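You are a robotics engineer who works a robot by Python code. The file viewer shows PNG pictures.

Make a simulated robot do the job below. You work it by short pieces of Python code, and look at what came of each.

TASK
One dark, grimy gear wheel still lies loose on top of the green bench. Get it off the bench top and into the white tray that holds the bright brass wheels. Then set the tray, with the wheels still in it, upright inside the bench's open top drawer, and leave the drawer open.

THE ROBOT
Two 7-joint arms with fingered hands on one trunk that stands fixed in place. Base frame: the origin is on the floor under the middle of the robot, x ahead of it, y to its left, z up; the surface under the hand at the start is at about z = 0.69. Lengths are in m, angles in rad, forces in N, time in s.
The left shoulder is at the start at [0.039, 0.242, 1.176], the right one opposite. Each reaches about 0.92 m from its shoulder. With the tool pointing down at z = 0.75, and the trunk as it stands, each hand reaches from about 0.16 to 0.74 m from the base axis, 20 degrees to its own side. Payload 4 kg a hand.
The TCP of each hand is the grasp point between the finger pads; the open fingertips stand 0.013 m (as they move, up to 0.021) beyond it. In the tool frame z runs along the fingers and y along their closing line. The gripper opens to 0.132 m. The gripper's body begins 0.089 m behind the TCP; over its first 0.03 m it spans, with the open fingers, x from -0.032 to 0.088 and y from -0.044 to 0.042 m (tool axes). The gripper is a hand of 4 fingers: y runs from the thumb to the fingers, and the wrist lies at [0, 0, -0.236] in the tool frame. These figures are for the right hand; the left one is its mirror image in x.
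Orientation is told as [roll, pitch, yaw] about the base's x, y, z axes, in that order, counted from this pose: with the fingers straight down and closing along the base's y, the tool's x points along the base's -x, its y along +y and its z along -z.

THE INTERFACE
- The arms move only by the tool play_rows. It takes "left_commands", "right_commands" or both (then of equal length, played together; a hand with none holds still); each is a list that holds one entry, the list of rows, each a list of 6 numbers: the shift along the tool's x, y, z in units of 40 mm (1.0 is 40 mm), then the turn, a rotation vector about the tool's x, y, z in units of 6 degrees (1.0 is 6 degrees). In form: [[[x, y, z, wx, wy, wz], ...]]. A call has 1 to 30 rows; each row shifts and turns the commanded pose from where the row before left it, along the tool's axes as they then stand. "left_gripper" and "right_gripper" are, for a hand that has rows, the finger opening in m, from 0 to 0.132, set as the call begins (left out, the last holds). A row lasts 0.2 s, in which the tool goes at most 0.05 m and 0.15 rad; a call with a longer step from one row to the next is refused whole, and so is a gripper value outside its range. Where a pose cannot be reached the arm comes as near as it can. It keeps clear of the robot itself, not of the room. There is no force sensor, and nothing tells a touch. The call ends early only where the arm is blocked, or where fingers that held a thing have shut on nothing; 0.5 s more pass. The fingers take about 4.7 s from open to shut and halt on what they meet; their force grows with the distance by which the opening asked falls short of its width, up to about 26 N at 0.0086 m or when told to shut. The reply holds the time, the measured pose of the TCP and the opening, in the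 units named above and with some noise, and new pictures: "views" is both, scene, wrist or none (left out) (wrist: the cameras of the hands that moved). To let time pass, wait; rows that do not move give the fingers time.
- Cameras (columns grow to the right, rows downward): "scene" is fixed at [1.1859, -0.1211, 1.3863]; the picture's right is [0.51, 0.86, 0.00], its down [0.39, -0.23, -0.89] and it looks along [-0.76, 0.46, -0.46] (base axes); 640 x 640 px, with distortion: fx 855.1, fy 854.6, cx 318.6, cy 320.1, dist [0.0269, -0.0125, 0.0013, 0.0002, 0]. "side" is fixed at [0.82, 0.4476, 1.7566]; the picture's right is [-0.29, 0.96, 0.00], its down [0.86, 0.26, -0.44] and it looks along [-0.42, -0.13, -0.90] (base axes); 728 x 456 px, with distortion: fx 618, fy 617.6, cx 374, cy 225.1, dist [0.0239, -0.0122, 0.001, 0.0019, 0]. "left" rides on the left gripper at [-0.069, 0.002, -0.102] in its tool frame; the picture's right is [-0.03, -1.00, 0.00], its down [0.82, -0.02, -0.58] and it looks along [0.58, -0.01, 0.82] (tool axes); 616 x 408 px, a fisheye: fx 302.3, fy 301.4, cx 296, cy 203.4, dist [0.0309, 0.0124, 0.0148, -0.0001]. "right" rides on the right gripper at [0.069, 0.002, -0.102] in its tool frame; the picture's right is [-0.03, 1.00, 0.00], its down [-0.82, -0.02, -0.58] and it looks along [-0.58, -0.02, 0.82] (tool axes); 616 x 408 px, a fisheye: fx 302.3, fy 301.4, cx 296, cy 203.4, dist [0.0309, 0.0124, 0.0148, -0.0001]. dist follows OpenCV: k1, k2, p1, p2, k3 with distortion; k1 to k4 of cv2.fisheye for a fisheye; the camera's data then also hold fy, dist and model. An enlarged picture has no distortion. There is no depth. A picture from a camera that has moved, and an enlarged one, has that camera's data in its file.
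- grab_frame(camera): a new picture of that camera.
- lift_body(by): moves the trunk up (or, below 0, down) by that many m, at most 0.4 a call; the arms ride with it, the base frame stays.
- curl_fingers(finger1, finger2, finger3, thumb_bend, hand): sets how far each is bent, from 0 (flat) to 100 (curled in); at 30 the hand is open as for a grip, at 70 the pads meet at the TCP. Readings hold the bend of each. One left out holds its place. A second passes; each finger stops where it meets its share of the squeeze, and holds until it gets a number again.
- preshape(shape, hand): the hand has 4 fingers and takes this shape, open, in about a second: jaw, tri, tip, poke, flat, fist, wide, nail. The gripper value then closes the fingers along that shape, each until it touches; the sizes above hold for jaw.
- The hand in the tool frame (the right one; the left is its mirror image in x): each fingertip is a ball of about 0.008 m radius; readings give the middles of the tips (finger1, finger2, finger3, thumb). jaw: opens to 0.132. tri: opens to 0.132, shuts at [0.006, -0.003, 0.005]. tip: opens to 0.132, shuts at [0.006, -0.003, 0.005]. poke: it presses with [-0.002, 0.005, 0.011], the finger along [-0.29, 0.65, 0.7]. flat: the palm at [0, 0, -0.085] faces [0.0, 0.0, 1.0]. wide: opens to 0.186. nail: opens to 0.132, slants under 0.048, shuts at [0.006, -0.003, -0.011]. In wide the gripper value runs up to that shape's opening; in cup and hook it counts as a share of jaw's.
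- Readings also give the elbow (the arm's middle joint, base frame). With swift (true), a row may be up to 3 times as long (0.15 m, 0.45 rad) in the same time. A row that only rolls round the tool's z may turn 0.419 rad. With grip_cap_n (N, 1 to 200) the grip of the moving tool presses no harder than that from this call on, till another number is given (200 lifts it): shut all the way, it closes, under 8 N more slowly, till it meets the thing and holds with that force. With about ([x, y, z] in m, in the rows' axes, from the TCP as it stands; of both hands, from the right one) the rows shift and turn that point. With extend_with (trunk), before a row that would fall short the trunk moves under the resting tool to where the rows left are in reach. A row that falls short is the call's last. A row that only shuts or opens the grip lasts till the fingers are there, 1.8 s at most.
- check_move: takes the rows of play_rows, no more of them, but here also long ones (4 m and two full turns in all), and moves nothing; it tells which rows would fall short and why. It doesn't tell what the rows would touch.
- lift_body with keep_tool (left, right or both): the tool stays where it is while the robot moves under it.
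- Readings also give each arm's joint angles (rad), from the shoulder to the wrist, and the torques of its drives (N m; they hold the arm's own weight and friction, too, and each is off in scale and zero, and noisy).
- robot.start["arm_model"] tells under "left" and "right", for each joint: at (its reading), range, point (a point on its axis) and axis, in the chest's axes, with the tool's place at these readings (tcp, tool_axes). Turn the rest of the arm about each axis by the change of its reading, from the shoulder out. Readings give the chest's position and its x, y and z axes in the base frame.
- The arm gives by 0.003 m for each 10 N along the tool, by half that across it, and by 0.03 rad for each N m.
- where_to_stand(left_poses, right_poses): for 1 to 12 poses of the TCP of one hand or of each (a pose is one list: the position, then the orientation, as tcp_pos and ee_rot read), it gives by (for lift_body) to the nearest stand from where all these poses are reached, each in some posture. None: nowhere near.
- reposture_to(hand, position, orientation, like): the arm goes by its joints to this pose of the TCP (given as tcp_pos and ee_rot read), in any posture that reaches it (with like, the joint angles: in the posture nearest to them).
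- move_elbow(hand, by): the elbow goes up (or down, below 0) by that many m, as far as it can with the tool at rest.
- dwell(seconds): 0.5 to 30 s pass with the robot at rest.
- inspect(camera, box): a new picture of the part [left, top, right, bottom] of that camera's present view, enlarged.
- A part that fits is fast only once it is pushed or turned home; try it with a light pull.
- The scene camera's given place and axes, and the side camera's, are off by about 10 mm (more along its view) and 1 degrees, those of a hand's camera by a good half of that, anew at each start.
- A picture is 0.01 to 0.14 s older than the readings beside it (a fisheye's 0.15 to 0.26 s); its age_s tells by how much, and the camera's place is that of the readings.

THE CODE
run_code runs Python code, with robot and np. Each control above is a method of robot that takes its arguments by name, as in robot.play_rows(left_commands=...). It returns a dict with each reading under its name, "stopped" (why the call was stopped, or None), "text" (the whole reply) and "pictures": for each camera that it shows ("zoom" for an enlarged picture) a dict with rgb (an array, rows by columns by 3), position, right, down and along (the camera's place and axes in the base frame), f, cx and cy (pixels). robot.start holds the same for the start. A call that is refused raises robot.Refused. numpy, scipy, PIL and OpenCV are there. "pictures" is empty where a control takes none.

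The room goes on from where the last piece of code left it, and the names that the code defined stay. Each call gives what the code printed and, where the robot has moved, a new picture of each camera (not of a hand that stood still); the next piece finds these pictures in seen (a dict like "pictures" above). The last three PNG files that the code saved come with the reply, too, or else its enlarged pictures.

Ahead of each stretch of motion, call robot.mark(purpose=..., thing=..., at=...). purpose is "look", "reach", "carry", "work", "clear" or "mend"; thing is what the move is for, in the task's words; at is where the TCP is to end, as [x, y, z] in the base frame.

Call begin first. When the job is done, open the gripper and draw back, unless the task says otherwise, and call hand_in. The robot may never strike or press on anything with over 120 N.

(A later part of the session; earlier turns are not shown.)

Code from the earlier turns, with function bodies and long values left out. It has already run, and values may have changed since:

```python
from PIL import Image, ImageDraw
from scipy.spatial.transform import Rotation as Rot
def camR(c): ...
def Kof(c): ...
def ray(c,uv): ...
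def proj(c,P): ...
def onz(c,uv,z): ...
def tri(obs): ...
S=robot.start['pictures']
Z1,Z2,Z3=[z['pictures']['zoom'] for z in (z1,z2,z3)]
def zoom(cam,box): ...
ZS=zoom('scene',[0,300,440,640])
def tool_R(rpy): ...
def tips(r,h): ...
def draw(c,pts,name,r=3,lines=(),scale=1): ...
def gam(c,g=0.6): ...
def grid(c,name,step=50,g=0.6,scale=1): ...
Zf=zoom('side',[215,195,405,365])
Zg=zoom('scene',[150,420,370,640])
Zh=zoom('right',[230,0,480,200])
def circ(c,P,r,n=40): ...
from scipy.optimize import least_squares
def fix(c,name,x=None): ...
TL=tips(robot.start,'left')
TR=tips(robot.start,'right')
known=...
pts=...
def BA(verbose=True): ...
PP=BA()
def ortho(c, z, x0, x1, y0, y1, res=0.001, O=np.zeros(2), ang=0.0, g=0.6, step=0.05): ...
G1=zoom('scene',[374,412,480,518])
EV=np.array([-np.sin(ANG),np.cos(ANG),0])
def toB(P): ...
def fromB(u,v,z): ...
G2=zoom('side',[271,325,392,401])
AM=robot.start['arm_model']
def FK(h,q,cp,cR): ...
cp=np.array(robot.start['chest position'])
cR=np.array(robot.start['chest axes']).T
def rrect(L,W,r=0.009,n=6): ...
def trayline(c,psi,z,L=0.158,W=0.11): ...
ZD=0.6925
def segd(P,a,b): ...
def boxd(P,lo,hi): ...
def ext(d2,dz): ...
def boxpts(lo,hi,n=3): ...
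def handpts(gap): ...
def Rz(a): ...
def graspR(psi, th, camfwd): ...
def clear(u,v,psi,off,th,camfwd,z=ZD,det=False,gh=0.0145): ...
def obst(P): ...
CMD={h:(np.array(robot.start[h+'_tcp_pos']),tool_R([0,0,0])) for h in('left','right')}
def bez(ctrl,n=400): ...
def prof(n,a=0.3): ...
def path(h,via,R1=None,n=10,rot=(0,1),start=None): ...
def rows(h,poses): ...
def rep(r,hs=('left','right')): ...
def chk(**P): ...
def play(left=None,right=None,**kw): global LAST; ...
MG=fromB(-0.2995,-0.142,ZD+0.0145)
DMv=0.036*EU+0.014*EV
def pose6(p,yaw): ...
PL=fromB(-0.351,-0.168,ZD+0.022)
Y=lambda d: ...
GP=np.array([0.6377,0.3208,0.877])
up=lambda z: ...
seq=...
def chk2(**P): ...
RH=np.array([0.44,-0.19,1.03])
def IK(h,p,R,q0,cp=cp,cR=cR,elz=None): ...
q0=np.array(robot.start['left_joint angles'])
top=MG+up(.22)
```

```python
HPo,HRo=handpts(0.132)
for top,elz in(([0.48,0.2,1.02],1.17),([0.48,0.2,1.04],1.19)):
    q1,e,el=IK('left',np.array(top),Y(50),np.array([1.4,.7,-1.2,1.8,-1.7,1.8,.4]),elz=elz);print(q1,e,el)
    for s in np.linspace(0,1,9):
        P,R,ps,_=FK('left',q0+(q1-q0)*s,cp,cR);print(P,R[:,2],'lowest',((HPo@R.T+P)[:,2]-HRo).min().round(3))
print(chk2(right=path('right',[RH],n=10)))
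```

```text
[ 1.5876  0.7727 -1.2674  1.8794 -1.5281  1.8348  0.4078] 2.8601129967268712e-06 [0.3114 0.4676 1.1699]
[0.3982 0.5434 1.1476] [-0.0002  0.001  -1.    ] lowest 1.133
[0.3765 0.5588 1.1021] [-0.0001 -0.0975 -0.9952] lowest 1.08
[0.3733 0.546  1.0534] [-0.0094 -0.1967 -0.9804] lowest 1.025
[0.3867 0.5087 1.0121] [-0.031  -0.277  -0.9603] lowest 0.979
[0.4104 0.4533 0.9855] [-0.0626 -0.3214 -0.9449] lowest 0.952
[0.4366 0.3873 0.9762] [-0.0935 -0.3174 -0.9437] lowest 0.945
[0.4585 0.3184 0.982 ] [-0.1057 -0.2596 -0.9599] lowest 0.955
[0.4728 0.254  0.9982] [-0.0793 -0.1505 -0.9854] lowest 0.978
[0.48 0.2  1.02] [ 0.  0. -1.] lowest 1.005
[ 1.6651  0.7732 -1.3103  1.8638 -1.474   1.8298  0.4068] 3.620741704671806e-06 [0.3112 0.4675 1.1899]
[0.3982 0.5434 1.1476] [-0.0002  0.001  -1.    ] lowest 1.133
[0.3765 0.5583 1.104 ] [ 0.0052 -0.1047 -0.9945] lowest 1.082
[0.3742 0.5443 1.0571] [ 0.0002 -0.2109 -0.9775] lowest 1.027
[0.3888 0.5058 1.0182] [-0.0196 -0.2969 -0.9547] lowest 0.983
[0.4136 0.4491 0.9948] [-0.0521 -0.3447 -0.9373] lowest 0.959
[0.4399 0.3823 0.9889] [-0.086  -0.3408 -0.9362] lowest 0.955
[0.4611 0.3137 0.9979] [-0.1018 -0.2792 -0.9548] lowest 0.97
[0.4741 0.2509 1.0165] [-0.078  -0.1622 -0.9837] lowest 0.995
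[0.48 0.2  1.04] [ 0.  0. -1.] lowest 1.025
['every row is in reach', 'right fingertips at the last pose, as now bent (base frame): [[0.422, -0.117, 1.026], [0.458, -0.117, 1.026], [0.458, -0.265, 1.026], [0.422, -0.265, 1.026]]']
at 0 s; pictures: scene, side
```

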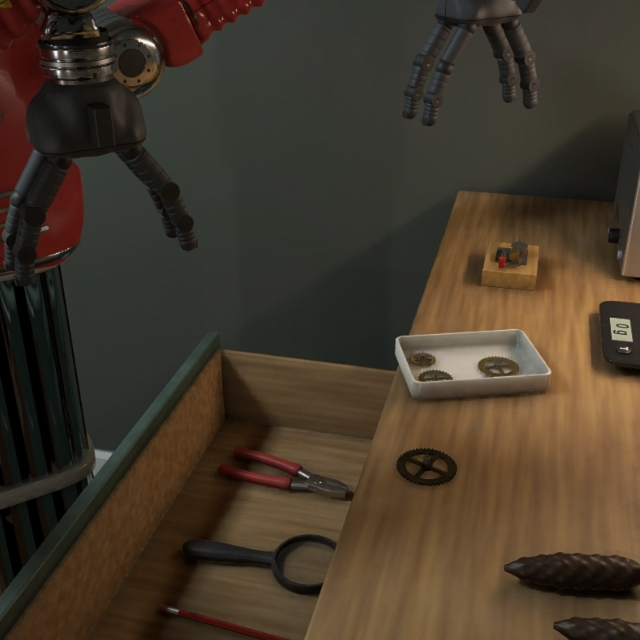

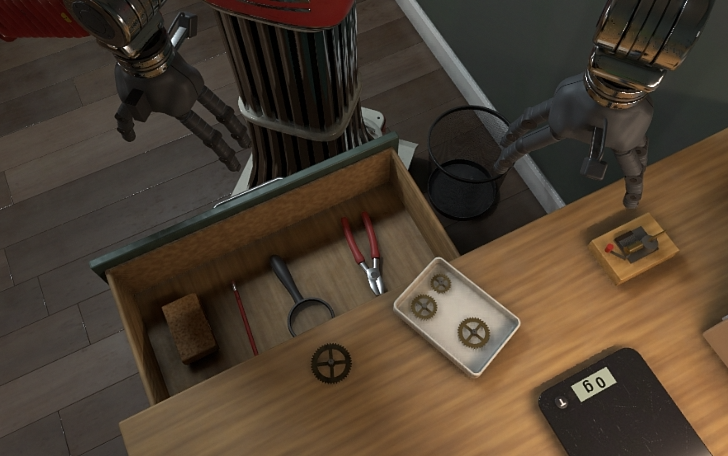

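```python
fl=lambda p:[float(x) for x in p]
robot.mark(purpose='clear',thing='open top drawer',at=fl(RH))
r=play(right=path('right',[RH],n=10))
if not r['stopped']:
    top=np.array([0.48,0.2,1.02])
    q1,e,el=IK('left',top,Y(50),np.array([1.4,.7,-1.2,1.8,-1.7,1.8,.4]),elz=1.17)
    robot.mark(purpose='reach',thing='magnifier in the top drawer (to make room for the tray)',at=fl(MG))
    r=robot.preshape(shape='tri',hand='left')
    r=robot.reposture_to(hand='left',position=fl(top),orientation=[0,0,float(np.radians(50))],like=fl(q1))
    CMD['left']=(top,Y(50));LAST=r;rep(r)
```

```text
t 3.1 stopped None chest [0.0186, -0.0006, 1.176]
right [0.4422, -0.1898, 1.0323] [0.001, 0.002, 0.001] err [0.0022 0.0002 0.0023] gap 0.1317 jaw [30.0, 30.0, 30.0, 30.0]
  tips [[0.0181, 0.074, 0.005], [-0.0181, 0.0739, 0.0056], [-0.018, -0.0743, 0.0049], [0.018, -0.074, 0.0049]]
  q [1.702, 0.81, -1.365, 2.011, 1.716, -1.778, -0.351] tau [14.24, -0.81, 9.27, -0.23, -0.09, -0.37, 0.51] elbow [0.3053, -0.4786, 1.1951]
t 9.3 stopped None chest [0.019, 0.0004, 1.1751]
left [0.4802, 0.1993, 1.0202] [0.003, 0.006, 0.876] err [ 0.0002 -0.0007  0.0002] gap 0.1319 tri [30.0, 30.0, 30.0, 30.0]
  tips [[-0.0182, 0.0738, 0.0049], [0.0181, 0.0745, 0.0044], [0.018, -0.0741, 0.0049], [-0.0182, -0.0739, 0.0047]]
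  q [1.62, 0.778, -1.302, 1.881, -1.503, 1.815, 0.414] tau [23.8, 0.58, 10.68, -0.47, -0.02, 0.0, 0.06] elbow [0.311, 0.4672, 1.1785]
right [0.4424, -0.1898, 1.0328] [0.001, 0.002, 0.001] err [0.0024 0.0002 0.0028] gap 0.1317 jaw [30.0, 30.0, 30.0, 30.0]
  tips [[0.0181, 0.074, 0.005], [-0.0181, 0.0739, 0.0056], [-0.018, -0.0743, 0.0049], [0.018, -0.074, 0.0049]]
  q [1.721, 0.812, -1.384, 2.011, 1.724, -1.768, -0.353] tau [13.31, -1.1, 9.06, -0.52, -0.21, -0.24, 0.48] elbow [0.3047, -0.4785, 1.2047]
at 9 s; pictures: scene, right, left, side
```

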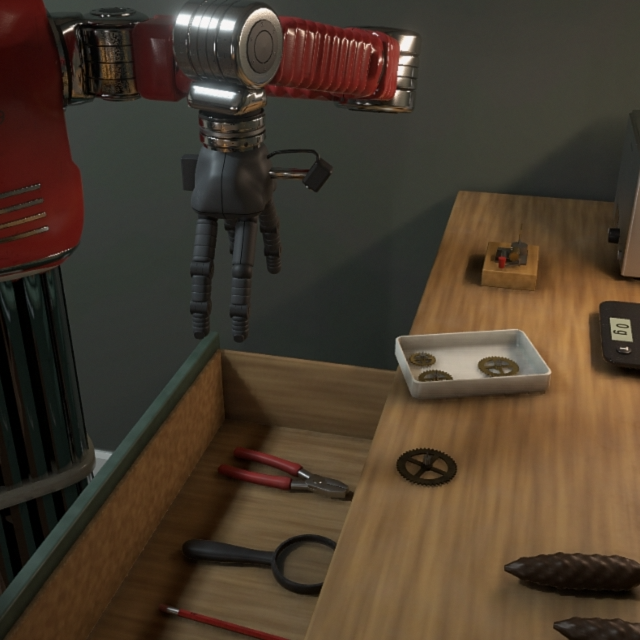

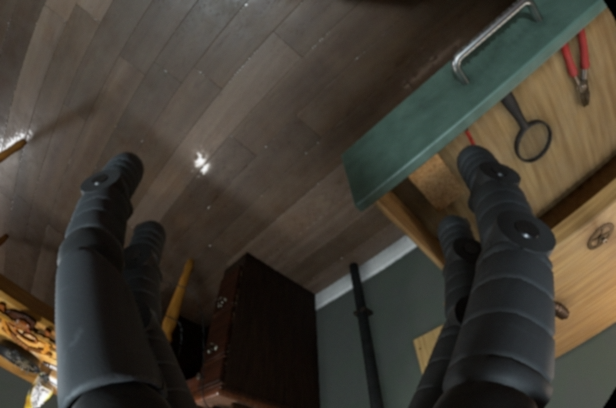

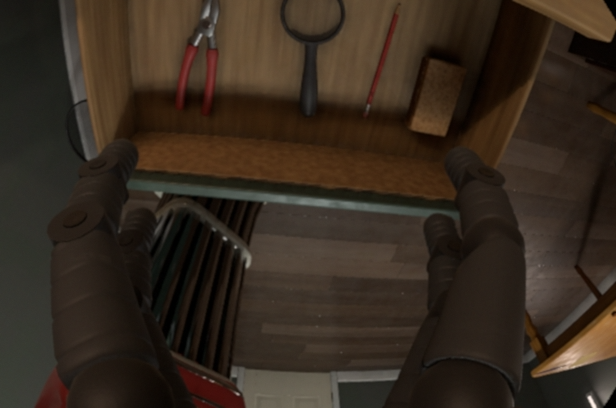

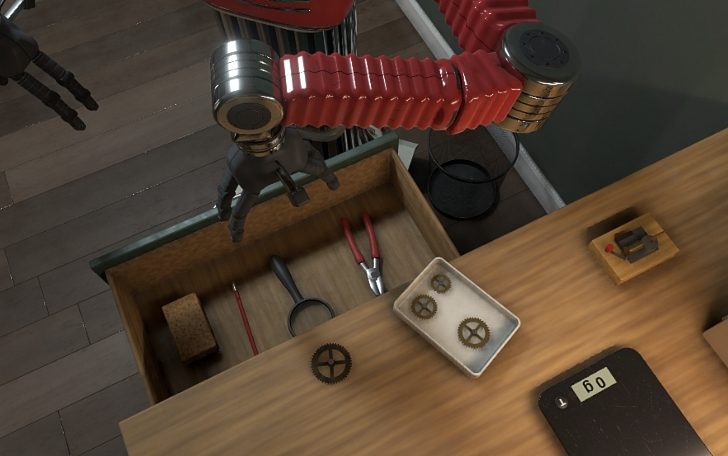

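```python
L1=zoom('left',[160,0,420,150]);S1=zoom('scene',[160,200,320,360]);D1=zoom('side',[195,150,355,250])
T1=tips(LAST,'left')
names=['pivot','ferrule','h1','h2']
draw(gam(fix(L1,'left'),.5),[PP[k] for k in names],'a.png');print(proj(fix(L1,'left'),[PP[k] for k in names]))
for n,z,nm in(('scene',S1,'b.png'),('side',D1,'c.png')):
    c=fix(z,n);draw(gam(c,.5),T1,nm,lines=[circ(c,p,.008) for p in T1]);print(proj(c,T1))
```

```text
[[126.1928 207.0683]
 [468.7911 411.8877]
 [140.0497 424.6938]
 [ 82.7334 408.7533]]
[[451.8195 269.9203]
 [318.9464 257.8346]
 [163.5194 522.377 ]
 [317.8518 533.7193]]
[[624.5615 158.4677]
 [566.8282  70.2368]
 [135.8789 300.3167]
 [191.2922 393.0619]]
at 9 s; pictures: a.png, b.png, c.png
```

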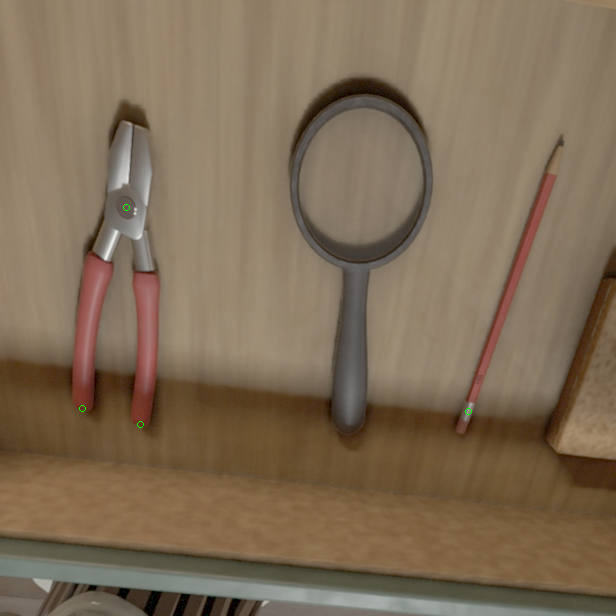

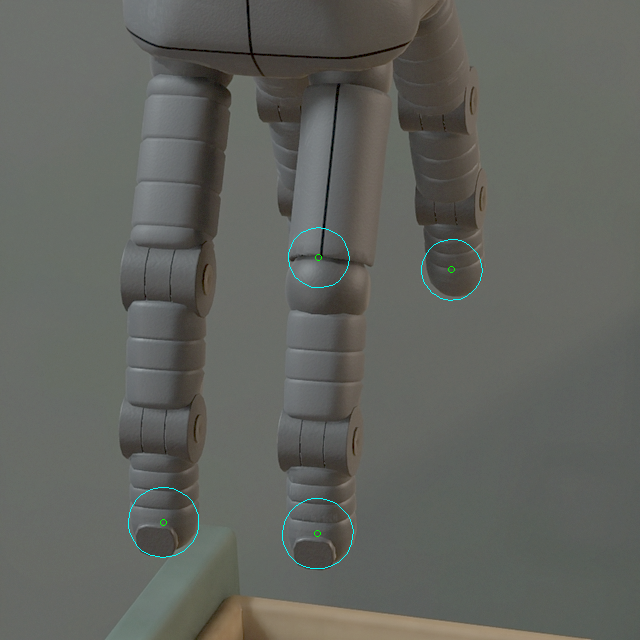

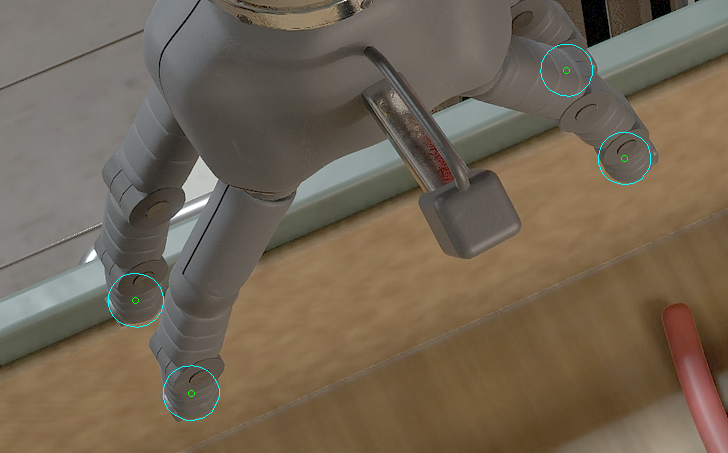

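```python
l1=fix(L1,'left')
for p in[(355,285),(352,340),(349,410)]: print(toB(onz(l1,p,0.700)))
print('ring',toB(onz(l1,(362,181),0.704)))
TRI=np.array([-0.006,-0.003,0.005])
hp=fromB(-0.3003,-0.135,ZD+0.0095)
MG=hp-Y(50)@TRI
pre=MG+up(.035)
pa=path('left',[pre+up(.12),pre],n=14)
print(chk2(left=pa+[(MG,Y(50)),(MG+DMv,Y(50))]+seq[4:])[0])
robot.mark(purpose='reach',thing='magnifier in the top drawer (to make room for the tray)',at=fl(MG))
r=play(left=pa,left_gripper=0.04)
```

```text
[-0.303  -0.1135  0.7   ]
[-0.3001 -0.1462  0.7   ]
[-0.2953 -0.1929  0.7   ]
ring [-0.3073 -0.0596  0.704 ]
every row is in reach
t 12.6 stopped None chest [0.0192, 0.0007, 1.1773]
left [0.4909, 0.183, 0.7411] [-0.001, -0.003, 0.874] err [-0.0005  0.0022 -0.0009] gap 0.0404 tri [58.0, 58.0, 58.0, 58.0]
  tips [[-0.0174, 0.0274, 0.0056], [0.0185, 0.0282, 0.0047], [0.0181, -0.028, 0.0051], [-0.0177, -0.028, 0.0052]]
  q [1.237, 0.684, -1.58, 1.696, -1.925, 1.351, 0.356] tau [22.76, 2.32, 10.0, 1.95, -0.06, -0.13, 0.05] elbow [0.3049, 0.4428, 1.062]
at 13 s; pictures: scene, left, side
```

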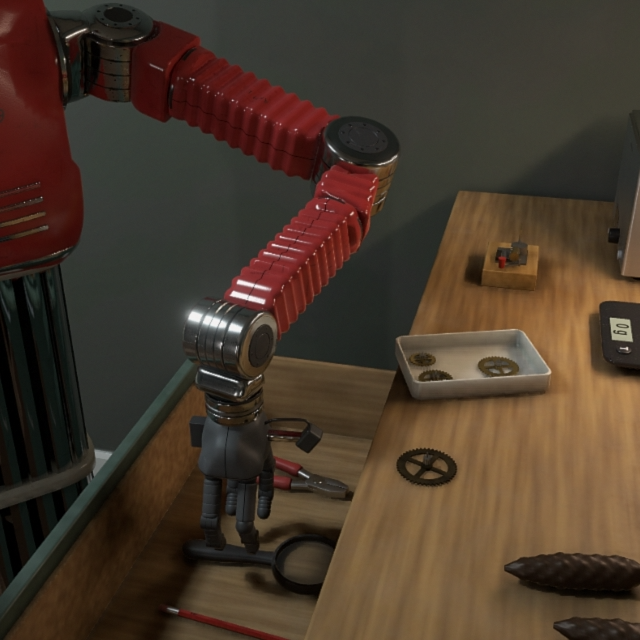

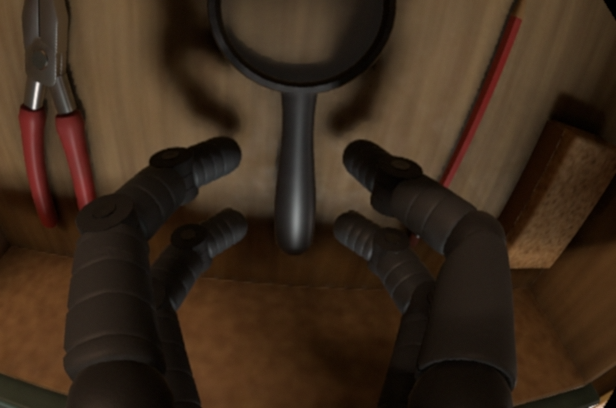

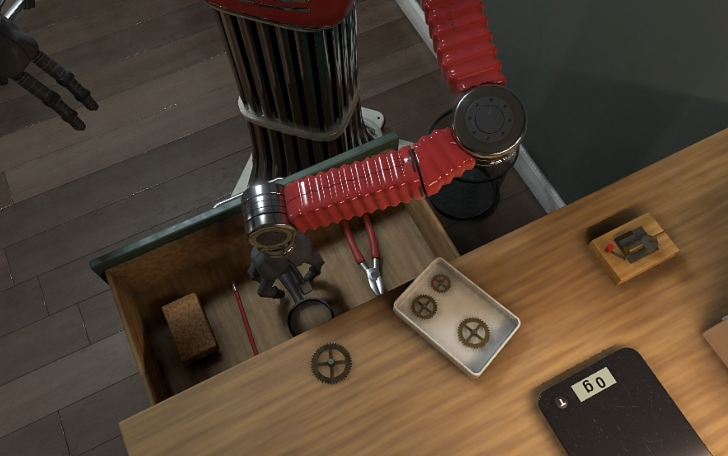

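```python
L2=zoom('left',[180,50,410,280]);l2=fix(L2,'left');T2_=tips(LAST,'left')
ax=[fromB(-0.303,-0.1135,0.70),fromB(-0.2953,-0.1929,0.70)]
draw(gam(l2,.45),list(T2_)+ax,'a.png',lines=[circ(l2,p,.008) for p in T2_]+[np.array(ax)],scale=1.4)
S2=zoom('scene',[170,470,330,630]);s2=fix(S2,'scene')
draw(gam(s2,.45),list(T2_)+ax,'b.png',lines=[circ(s2,p,.008) for p in T2_]+[np.array(ax)])
L3=zoom('left',[0,0,130,130]);l3=fix(L3,'left');draw(gam(l3,.5),[PP['pivot']],'c.png');print(proj(l3,PP['pivot']))
print(toB(T2_))
```

```text
[[238.7092 313.9074]]
[[-0.3335 -0.1252  0.7355]
 [-0.3311 -0.161   0.7363]
 [-0.2752 -0.1555  0.736 ]
 [-0.2784 -0.1199  0.736 ]]
at 13 s; pictures: a.png, b.png, c.png
```

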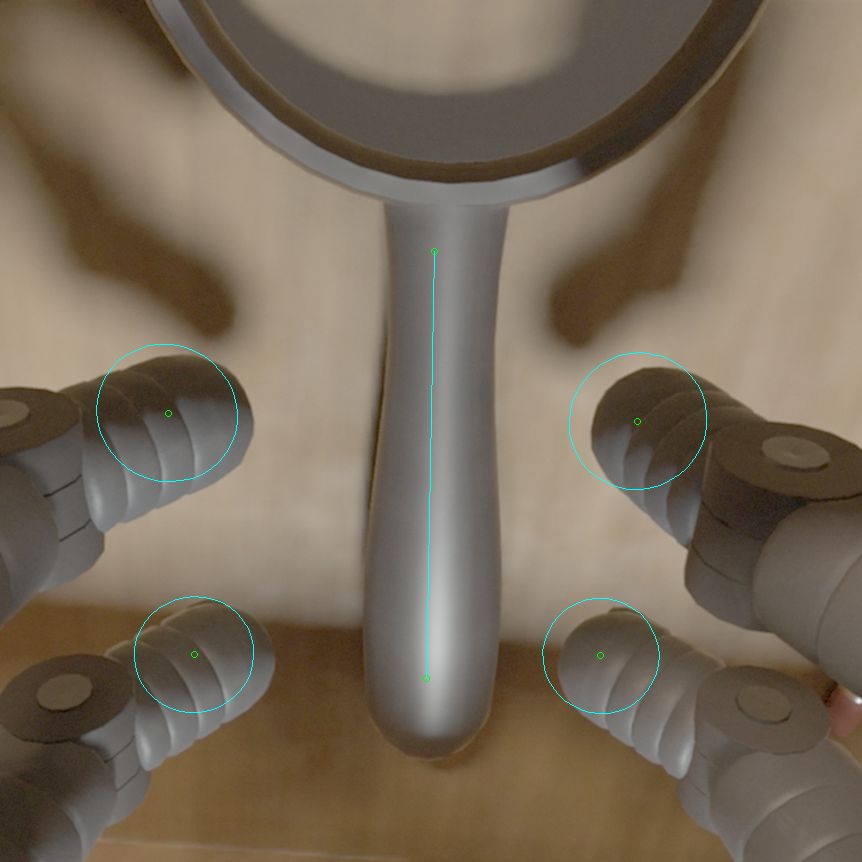

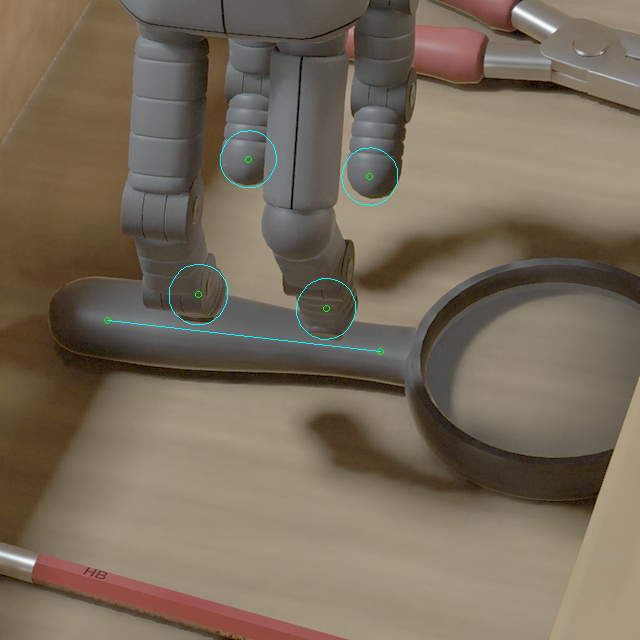

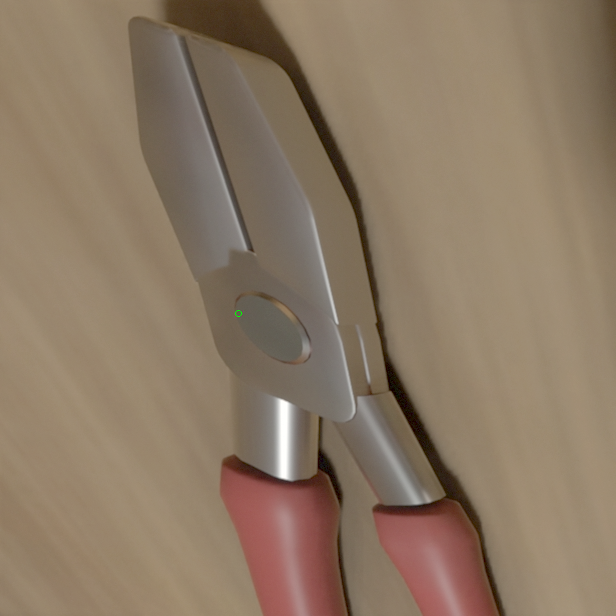

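```python
def camtool(c,r,h='left'):
    R=tool_R(r[h+'_ee_rot']);return R.T@(c['position']-np.array(r[h+'_tcp_pos'])),(camR(c)@R).ravel()
print(camtool(S['left'],robot.start));print(camtool(L2,LAST));print(camtool(L3,LAST));print(camtool(seen['left'],LAST))
for i in range(3):
    g=robot.grab_frame(camera='left');print([k for k in g],g['pictures']['left']['position'])
print({a:b for a,b in L2.items() if a!='rgb'})
print(proj(fix(seen['left'],'left'),T2_))
draw(gam(fix(seen['left'],'left'),.45),list(T2_)+[PP['pivot']],'a.png',lines=[circ(l2,p,.008) for p in T2_],scale=2)
```

```text
(array([-0.0694,  0.0029, -0.1029]), array([-0.027 , -0.9996, -0.    ,  0.816 , -0.0221, -0.5776,  0.5774, -0.0156,  0.8163]))
(array([-0.0679,  0.0001, -0.103 ]), array([-0.0257, -0.9996, -0.0002,  0.8149, -0.0208, -0.5791,  0.5789, -0.0151,  0.8153]))
(array([-0.0679,  0.0001, -0.103 ]), array([-0.0257, -0.9996, -0.0002,  0.8149, -0.0208, -0.5791,  0.5789, -0.0151,  0.8153]))
(array([-0.0679,  0.0001, -0.103 ]), array([-0.0257, -0.9996, -0.0002,  0.8149, -0.0208, -0.5791,  0.5789, -0.0151,  0.8153]))
['stopped', 'text', 'taken', 'pictures'] [0.5341 0.235  0.8443]
['stopped', 'text', 'taken', 'pictures'] [0.5341 0.235  0.8443]
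['stopped', 'text', 'taken', 'pictures'] [0.5341 0.235  0.8443]
{'position': array([0.5341, 0.235 , 0.8443]), 'right': array([ 0.7831, -0.6218,  0.0013]), 'down': array([-0.5086, -0.6393,  0.5767]), 'along': array([-0.3577, -0.4523, -0.817 ]), 'f': 711.4, 'cx': 310.7, 'cy': 417.4, 'age_s': 0.209}
[[217.3387 153.2259]
 [224.4071 224.1195]
 [345.67   224.7411]
 [356.0763 155.1628]]
at 13 s; pictures: a.png
```

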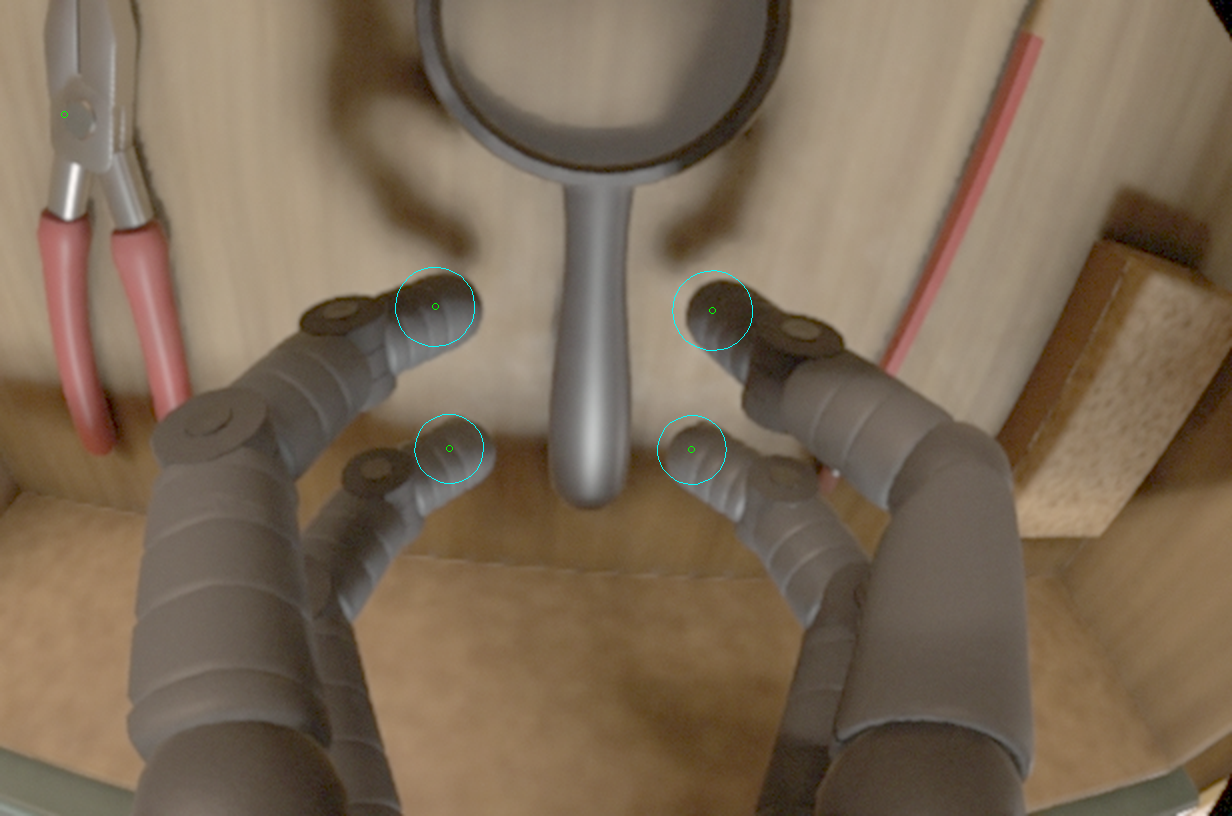

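```python
MOUNT={'left':np.array([-0.069,0.002,-0.102]),'right':np.array([0.069,0.002,-0.102])}
def ortho3(R): U,_,Vt=np.linalg.svd(R);return U@Vt
Ml=ortho3((camR(S['left'])@tool_R(robot.start['left_ee_rot'])+camR(L2)@tool_R(LAST['left_ee_rot'])+camR(L1)@tool_R([0.003,0.006,0.876]))/3)
Mr=ortho3(camR(S['right'])@tool_R(robot.start['right_ee_rot']))
MR={'left':Ml,'right':Mr}
def tcpcam(c,h='left'):
    R=ortho3(camR(c)).T@MR[h];return np.array(c['position'])-R@MOUNT[h],R
def tipsn(c,gap,h='left'):
    p,R=tcpcam(c,h);s=-1 if h=='left' else 1;y=gap/2+.008
    return p+np.array([[s*.018,y,.005],[-s*.018,y,.005],[-s*.018,-y,.005],[s*.018,-y,.005]])@R.T
print(tcpcam(L1)[0],tcpcam(L2)[0])
TLn=tipsn(S['left'],.132);TRn=tipsn(S['right'],.132,'right')
def remap(p):
    for A,B in((TL,TLn),(TR,TRn)):
        for a,b in zip(A,B):
            if np.allclose(a,p): return b
    return p
known=[(n,c,remap(p),uv,s) for n,c,p,uv,s in known]
T1n=tipsn(L1,.132);T2n=tipsn(L2,.04)
known+=[('scene',S1,T1n[0],(455,269),3),('scene',S1,T1n[2],(163,522),3),('scene',S1,T1n[3],(318,534),3),
('side',D1,T1n[0],(625,158),3),('side',D1,T1n[2],(135,300),3),('side',D1,T1n[3],(191,393),3),
('scene',S2,T2n[0],(374,174),3),('scene',S2,T2n[1],(248,160),3),
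('left',L2,T2n[0],(186/1.4,422/1.4),4),('left',L2,T2n[1],(215/1.4,660/1.4),4),('left',L2,T2n[2],(614/1.4,664/1.4),4),('left',L2,T2n[3],(656/1.4,431/1.4),4)]
pts['pivot']+=[('left',L1,(126,207)),('left',L3,(270,327))]
pts['ferrule']+=[('left',L1,(467.5,412))]
pts['ring']=[('side',Zf,(367,333)),('scene',Zg,(462,409)),('right',Zh,(357,377))]
pts.pop('cork1')
PP=BA()
print('wheel top centre',tri([(fix(G1,'scene'),(318.5,324)),(fix(G2,'side'),(363,228))]))
print('pinion top',tri([(fix(G1,'scene'),(321,273)),(fix(G2,'side'),(360,217))]))
print('floor',toB(tri([(fix(ZS,'scene'),(327,311)),(fix(Z3,'side'),(524,90)),(fix(seen['left'],'left'),(10,246))])[0]))
l2=fix(L2,'left')
for p in[(445,251),(439,450),(431,678)]: print(toB(onz(l2,np.array(p)/1.4,0.702)))
print('neck',toB(tri([(l2,(447/1.4,208/1.4)),(fix(S2,'scene'),(412,357))])[0]),'end',toB(tri([(l2,(430/1.4,697/1.4)),(fix(S2,'scene'),(88,319))])[0]))
```

```text
[0.4792 0.2001 1.0209] [0.4915 0.1809 0.7422]
scene [-0.0024 -0.0037  0.0074  0.0058  0.0066 -0.0035]
side [-0.0002  0.0021 -0.0054 -0.0061  0.0077  0.0125]
left [ 0.0013 -0.0025 -0.0015  0.0067 -0.0063 -0.005 ]
right [-0.0016 -0.004   0.0016 -0.0093  0.0045 -0.0006]
pivot [0.4269 0.3174 0.7028] [0.0011 0.0009 0.0013]
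ferrule [0.5255 0.082  0.6949] [0.0012 0.0008 0.0017]
big [0.5308 0.5066 0.8739] [0.0008 0.0008 0.001 ]
med [0.5143 0.426  0.874 ] [0.0007 0.0007 0.001 ]
small [0.4705 0.4404 0.8731] [0.0007 0.0007 0.0009]
dark [0.6375 0.3212 0.8745] [0.0008 0.0007 0.001 ]
cork2 [0.6376 0.1035 0.7163] [0.0014 0.0016 0.0035]
benchcorner [0.8049 0.0662 0.8579] [0.0019 0.0015 0.0027]
frontR [ 0.5904 -0.1201  0.8177] [0.002  0.0024 0.004 ]
h1 [0.33   0.2249 0.696 ] [0.0015 0.001  0.0018]
h2 [0.3062 0.2584 0.6961] [0.0016 0.0011 0.0019]
trayA [0.4377 0.4264 0.8858] [0.0008 0.0008 0.0009]
trayB [0.5324 0.3837 0.8854] [0.0008 0.0007 0.001 ]
trayC [0.5944 0.5233 0.8843] [0.001  0.001  0.0014]
trayD [0.4993 0.5666 0.8839] [0.0011 0.0012 0.0014]
ring [0.5415 0.2389 0.7012] [0.0014 0.001  0.0018]
[('scene', 'k', [1.3, 3.1]), ('scene', 'k', [-2.8, 2.9]), ('scene', 'k', [-2.6, 3.0]), ('side', 'k', [-3.9, 1.5]), ('side', 'k', [1.3, 2.8]), ('side', 'k', [-3.1, 2.6]), ('left', 'k', [1.5, -5.5]), ('left', 'k', [-2.8, -6.7]), ('left', 'k', [-4.5, -2.2]), ('right', 'k', [0.1, -3.5]), ('right', 'k', [6.3, 3.2]), ('right', 'k', [1.3, -3.6]), ('scene', 'k', [-2.3, -2.7]), ('scene', 'k', [3.5, -4.9]), ('scene', 'k', [0.9, -5.1]), ('side', 'k', [3.8, -2.4]), ('side', 'k', [2.3, -3.0]), ('scene', 'k', [-3.6, -1.0]), ('scene', 'pivot', [-0.2, 4.1]), ('right', 'pivot', [-3.0, -0.5]), ('right', 'ferrule', [-2.7, -1.9]), ('right', 'trayC', [4.6, 0.9])]
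wheel top centre (array([0.6372, 0.3213, 0.8628]), array([0.0001, 0.0001]))
pinion top (array([0.6371, 0.3212, 0.8731]), array([0., 0.]))
floor [-0.5659 -0.2592  0.6911]
[-0.3023 -0.1128  0.702 ]
[-0.2994 -0.1443  0.702 ]
[-0.2952 -0.1922  0.702 ]
neck [-0.3027 -0.1064  0.6994] end [-0.2946 -0.1999  0.699 ]
at 13 s; pictures: none, as the robot has not moved
```

```python
ZB=0.860;ZD=0.6905
MG=fromB(-0.2998,-0.141,0.7055)
robot.mark(purpose='reach',thing='magnifier in the top drawer (to make room for the tray)',at=fl(MG))
r=play(left=path('left',[MG+up(.015),MG],n=4),left_gripper=0.03)
r=play(left=[CMD['left']]*2,left_gripper=0.0,grip_cap_n=8)
```

```text
t 13.9 stopped None chest [0.0192, 0.0006, 1.1773]
left [0.495, 0.1792, 0.7053] [0.001, -0.003, 0.874] err [ 0.0013  0.0003 -0.0002] gap 0.029 tri [61.0, 61.0, 61.0, 61.0]
  tips [[-0.0179, 0.0213, 0.0047], [0.0184, 0.0214, 0.0056], [0.0184, -0.0234, 0.0056], [-0.0178, -0.0218, 0.0051]]
  q [1.185, 0.648, -1.599, 1.618, -1.963, 1.293, 0.335] tau [23.88, 1.95, 9.62, 2.08, -0.01, -0.04, 0.13] elbow [0.3101, 0.4308, 1.0461]
t 15.2 stopped None chest [0.0193, 0.0007, 1.1772]
left [0.4951, 0.1796, 0.7053] [-0.001, -0.003, 0.874] err [ 0.0014  0.0007 -0.0002] gap 0.0138 tri [67.0, 65.0, 65.0, 66.0]
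  tips [[-0.0179, 0.0138, 0.0045], [0.0182, 0.017, 0.0047], [0.018, -0.0168, 0.0046], [-0.0184, -0.0132, 0.0058]]
  q [1.185, 0.648, -1.599, 1.618, -1.963, 1.293, 0.335] tau [23.49, 1.49, 9.98, 2.28, 0.01, -0.05, 0.04] elbow [0.3101, 0.4308, 1.0461]
at 15 s; pictures: scene, left, side
```

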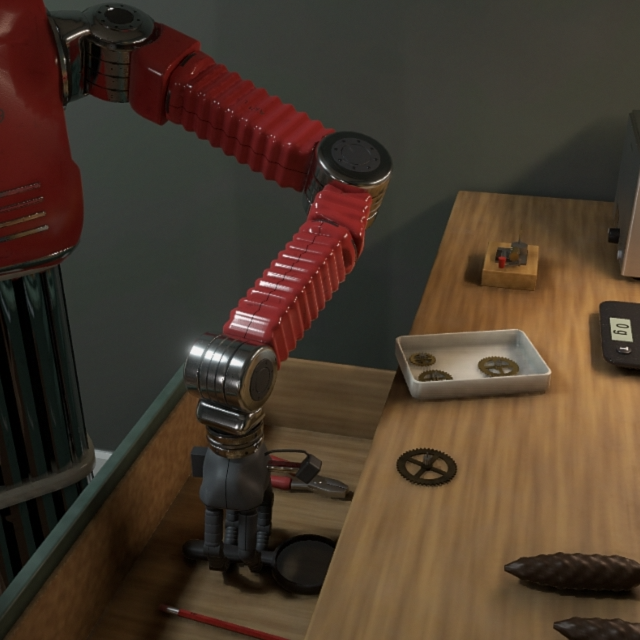

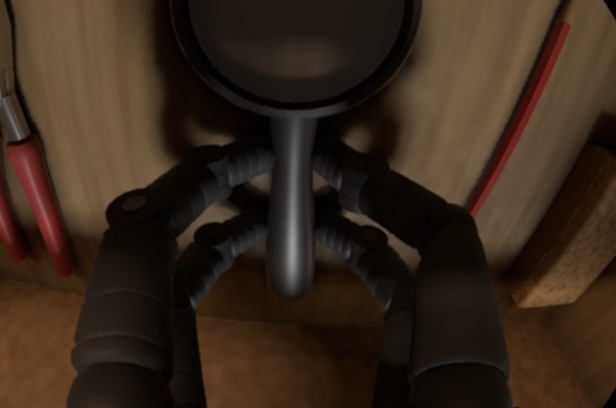

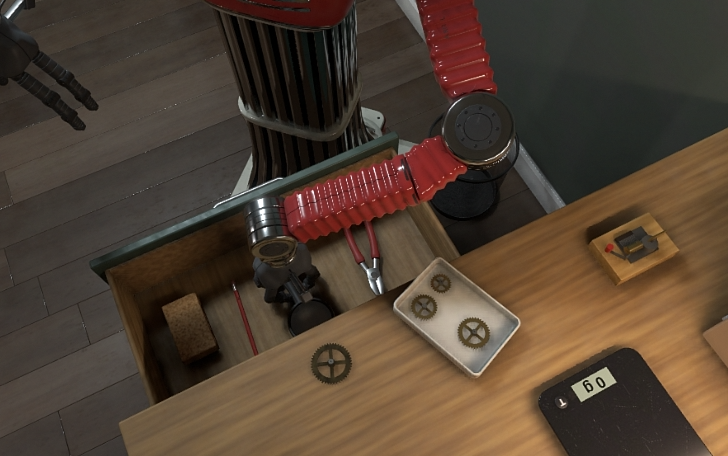

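```python
robot.mark(purpose='work',thing='magnifier in the top drawer (slide aside to make room for the tray)',at=fl(MG+DMv))
r=play(left=path('left',[MG+DMv],n=5))
RG=graspR(np.radians(66),np.radians(20),True)
PIN=np.array([0.018,0,0.005])
GC=np.array([0.6371,0.3212,0.871])
GT=GC-RG@PIN
p0=CMD['left'][0]
pre=GT+up(.03)
pa=path('left',[p0+up(.10)-.005*EV,p0+up(.23)+.0*EV,pre+up(.05)-.05*EV,pre],RG,n=18,rot=(0.2,0.9))
DM=np.array([.036,.014]);DP=np.zeros(2)
def sweep(poses,gap):
    H,hr=handpts(gap)
    for p,R in poses:
        d={k:(v-hr).min() for k,v in obst(toB(H@R.T+p)).items()};print(toB(p),{k:round(float(v),3) for k,v in d.items() if v<.04})
sweep(pa,.028)
print(chk2(left=pa+[(GT,RG),(GT+up(.05),RG),(np.array([.5,.47,.93]),RG),(np.array([.5,.47,.885]),RG)])[0])
```

```text
t 16.6 stopped None chest [0.0194, 0.0006, 1.1773]
left [0.5287, 0.1639, 0.7066] [0.001, -0.001, 0.874] err [-0.0003  0.0007  0.0011] gap 0.0143 tri [67.0, 65.0, 65.0, 66.0]
  tips [[-0.0179, 0.0138, 0.0045], [0.0182, 0.017, 0.0047], [0.018, -0.0168, 0.0046], [-0.0184, -0.0132, 0.0058]]
  q [1.204, 0.557, -1.578, 1.468, -1.927, 1.299, 0.265] tau [26.32, 1.69, 10.3, 2.16, -0.05, 0.02, 0.09] elbow [0.3272, 0.4017, 1.044]
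[-0.2638 -0.1272  0.7095] {'magn': 0.001, 'pencil': 0.025, 'bench': 0.038}
[-0.2638 -0.1276  0.7178] {'magn': 0.003, 'pencil': 0.027, 'bench': 0.039}
[-0.2638 -0.1282  0.7331] {'magn': 0.013, 'pencil': 0.036, 'bench': 0.039}
[-0.2639 -0.1288  0.7559] {'magn': 0.033, 'bench': 0.04}
[-0.2641 -0.1287  0.7843] {}
[-0.2646 -0.1271  0.8146] {}
[-0.2657 -0.1227  0.8446] {}
[-0.268  -0.114   0.8735] {}
[-0.2718 -0.099   0.8996] {}
[-0.2774 -0.0777  0.9203] {}
[-0.284  -0.0519  0.9347] {}
[-0.2907 -0.0235  0.9428] {}
[-0.2969  0.0061  0.944 ] {}
[-0.3015  0.0334  0.9382] {}
[-0.3039  0.0538  0.9287] {}
[-0.3047  0.0662  0.92  ] {'bench': 0.04}
[-0.3049  0.0724  0.9146] {'bench': 0.034}
[-0.3049  0.0752  0.9119] {'bench': 0.032}
every row is in reach
at 17 s; pictures: scene, left, side
```

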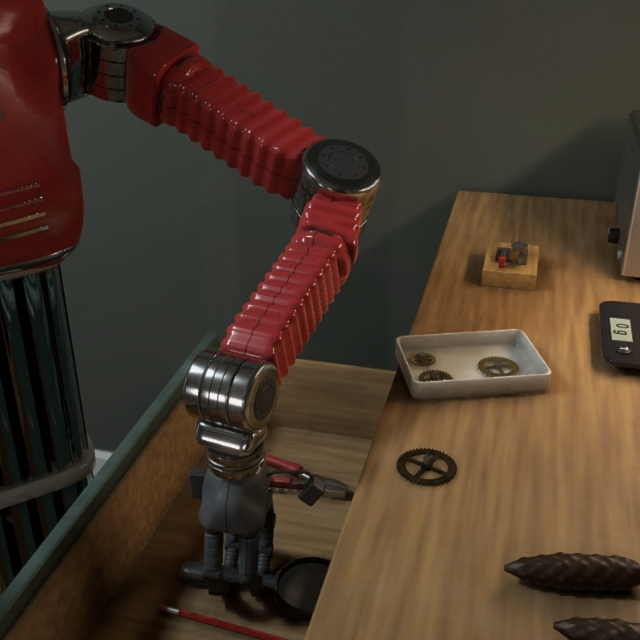

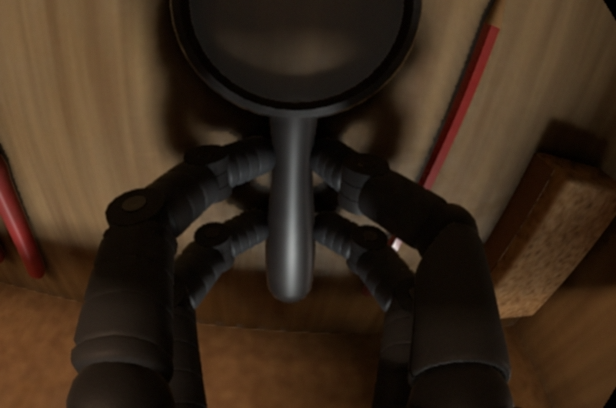

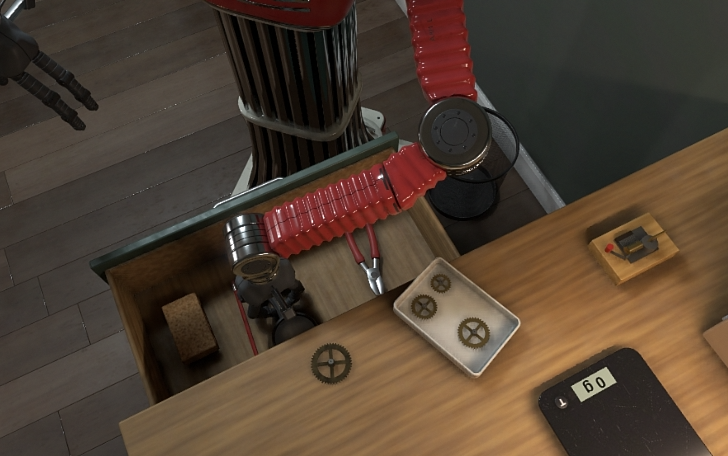

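```python
robot.mark(purpose='clear',thing='magnifier in the top drawer',at=fl(p0))
r=play(left=[CMD['left']],left_gripper=0.03)
if not r['stopped'] and r['left_finger_gap']>0.025:
    robot.mark(purpose='reach',thing='dark gear wheel',at=fl(GT))
    r=play(left=pa)
```

```text
t 18.0 stopped None chest [0.0192, 0.0007, 1.1773]
left [0.5286, 0.1643, 0.7069] [-0.001, -0.003, 0.874] err [-0.0004  0.0011  0.0014] gap 0.0306 tri [61.0, 61.0, 61.0, 60.0]
  tips [[-0.017, 0.0228, 0.0051], [0.0173, 0.0229, 0.005], [0.0185, -0.0231, 0.0048], [-0.0186, -0.0233, 0.0048]]
  q [1.204, 0.557, -1.58, 1.47, -1.929, 1.3, 0.267] tau [25.23, 1.34, 9.48, 2.03, 0.01, 0.03, 0.09] elbow [0.3272, 0.4017, 1.044]
t 22.1 stopped None chest [0.0186, 0.0, 1.1756]
left [0.6436, 0.335, 0.9112] [0.004, -0.347, 1.151] err [ 0.0003 -0.0001 -0.0007] gap 0.0306 tri [61.0, 61.0, 61.0, 60.0]
  tips [[-0.017, 0.0228, 0.0051], [0.0173, 0.0229, 0.005], [0.0185, -0.0231, 0.0048], [-0.0186, -0.0233, 0.0048]]
  q [1.56, 0.672, -1.55, 1.335, -1.963, 1.614, 0.246] tau [27.62, 0.4, 10.16, 0.07, -0.3, -0.02, 0.01] elbow [0.3357, 0.4363, 1.1555]
at 22 s; pictures: scene, left, side
```

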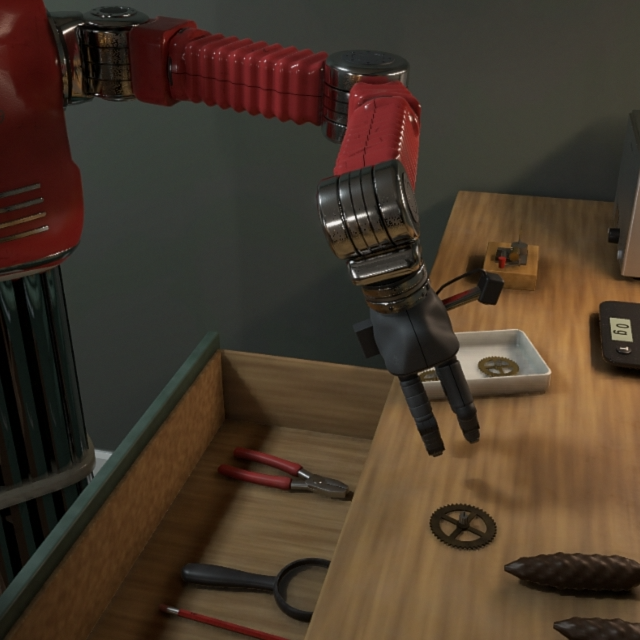

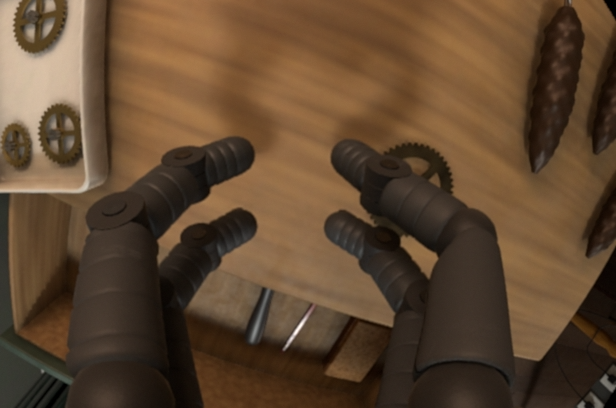

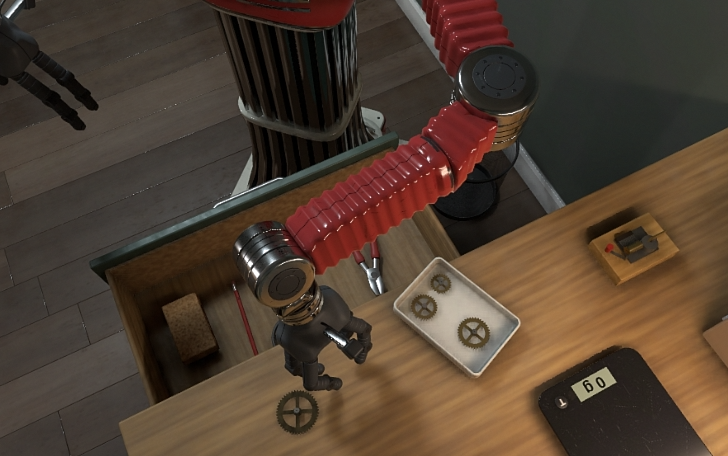

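```python
G3=zoom('scene',[410,473,516,579]);grid(G3,'a.png',g=.45)
G4=zoom('side',[237,374,358,450]);grid(G4,'b.png',g=.45)
a=np.array(seen['side']['rgb']).astype(int);b=np.array(S['side']['rgb']).astype(int)
a2=np.array(seen['scene']['rgb']).astype(int);b2=np.array(S['scene']['rgb']).astype(int)
im=Image.new('RGB',(728+640,640));im.paste(Image.fromarray(np.clip(128+2*(a-b),0,255).astype(np.uint8)),(0,0));im.paste(Image.fromarray(np.clip(128+2*(a2-b2),0,255).astype(np.uint8)),(728,0));im.save('c.png')
L4=seen['left']
```

```text
at 22 s; pictures: a.png, b.png, c.png
```

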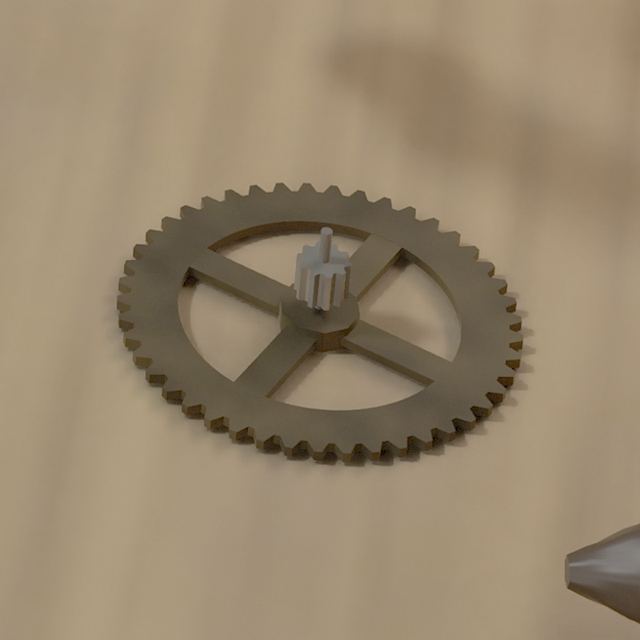

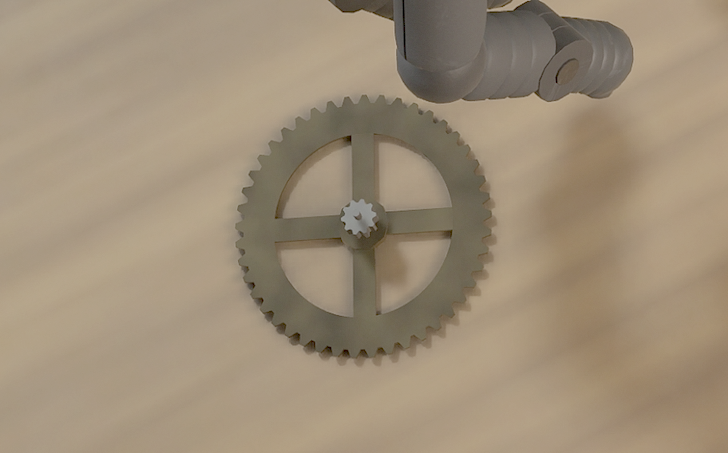

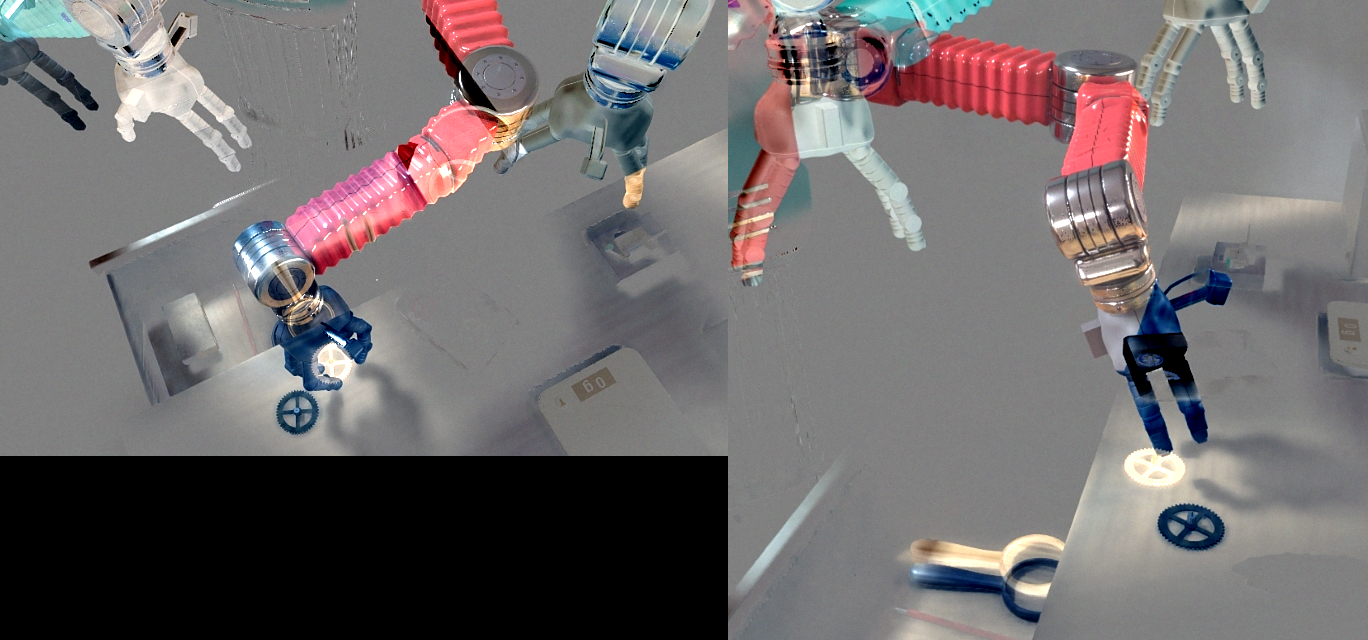

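```python
wt,e=tri([(fix(G3,'scene'),(320,317)),(fix(G4,'side'),(364,225))]);print(wt,e)
pt,e=tri([(fix(G3,'scene'),(323,260)),(fix(G4,'side'),(359,216))]);print(pt,e,toB(pt))
l4=fix(L4,'left')
print('weight tip',tri([(fix(G3,'scene'),(570,571)),(l4,(535,171))]))
GC=np.array([pt[0],pt[1],0.871]);GT=GC-RG@PIN
p0=CMD['left'][0];pre=GT+up(.022)
pa=path('left',[pre+up(.012),pre],n=6)
print(chk2(left=pa+[(GT,RG),(GT+up(.05),RG)]))
print(IK('left',GT,RG,np.array(LAST['left_joint angles']),elz=1.15))
L5=zoom('left',[0,0,140,210]);l5=fix(L5,'left');draw(gam(l5),[PP[k] for k in('big','med','small','trayB')],'a.png');print(proj(l5,[PP[k] for k in('big','med','small','trayB')]))
S5=zoom('scene',[390,370,500,480]);s5=fix(S5,'scene');T5=tipsn(L4,.0302);draw(gam(s5,.45),T5,'b.png',lines=[circ(s5,p,.008) for p in T5])
```

```text
[0.7174 0.2996 0.8571] [0.0024 0.0024]
[0.7171 0.2995 0.8679] [0.0023 0.0023] [-0.2276  0.1024  0.8679]
weight tip (array([0.7927, 0.2841, 0.8739]), array([0.0003, 0.0003]))
['every row is in reach', 'left fingertips at the last pose, as now bent (base frame): [[0.71, 0.34, 0.933], [0.696, 0.309, 0.921], [0.738, 0.29, 0.921], [0.752, 0.321, 0.933]]']
(array([ 1.5787,  0.3468, -1.7019,  0.7363, -1.8509,  1.4213,  0.0217]), np.float64(5.210646009494532e-05), array([0.3796, 0.3333, 1.1498]))
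[[176.8491  96.0318]
 [338.7623 447.1061]
 [180.8578 460.7136]
 [451.8046 567.8158]]
at 22 s; pictures: scene, side, a.png, b.png
```

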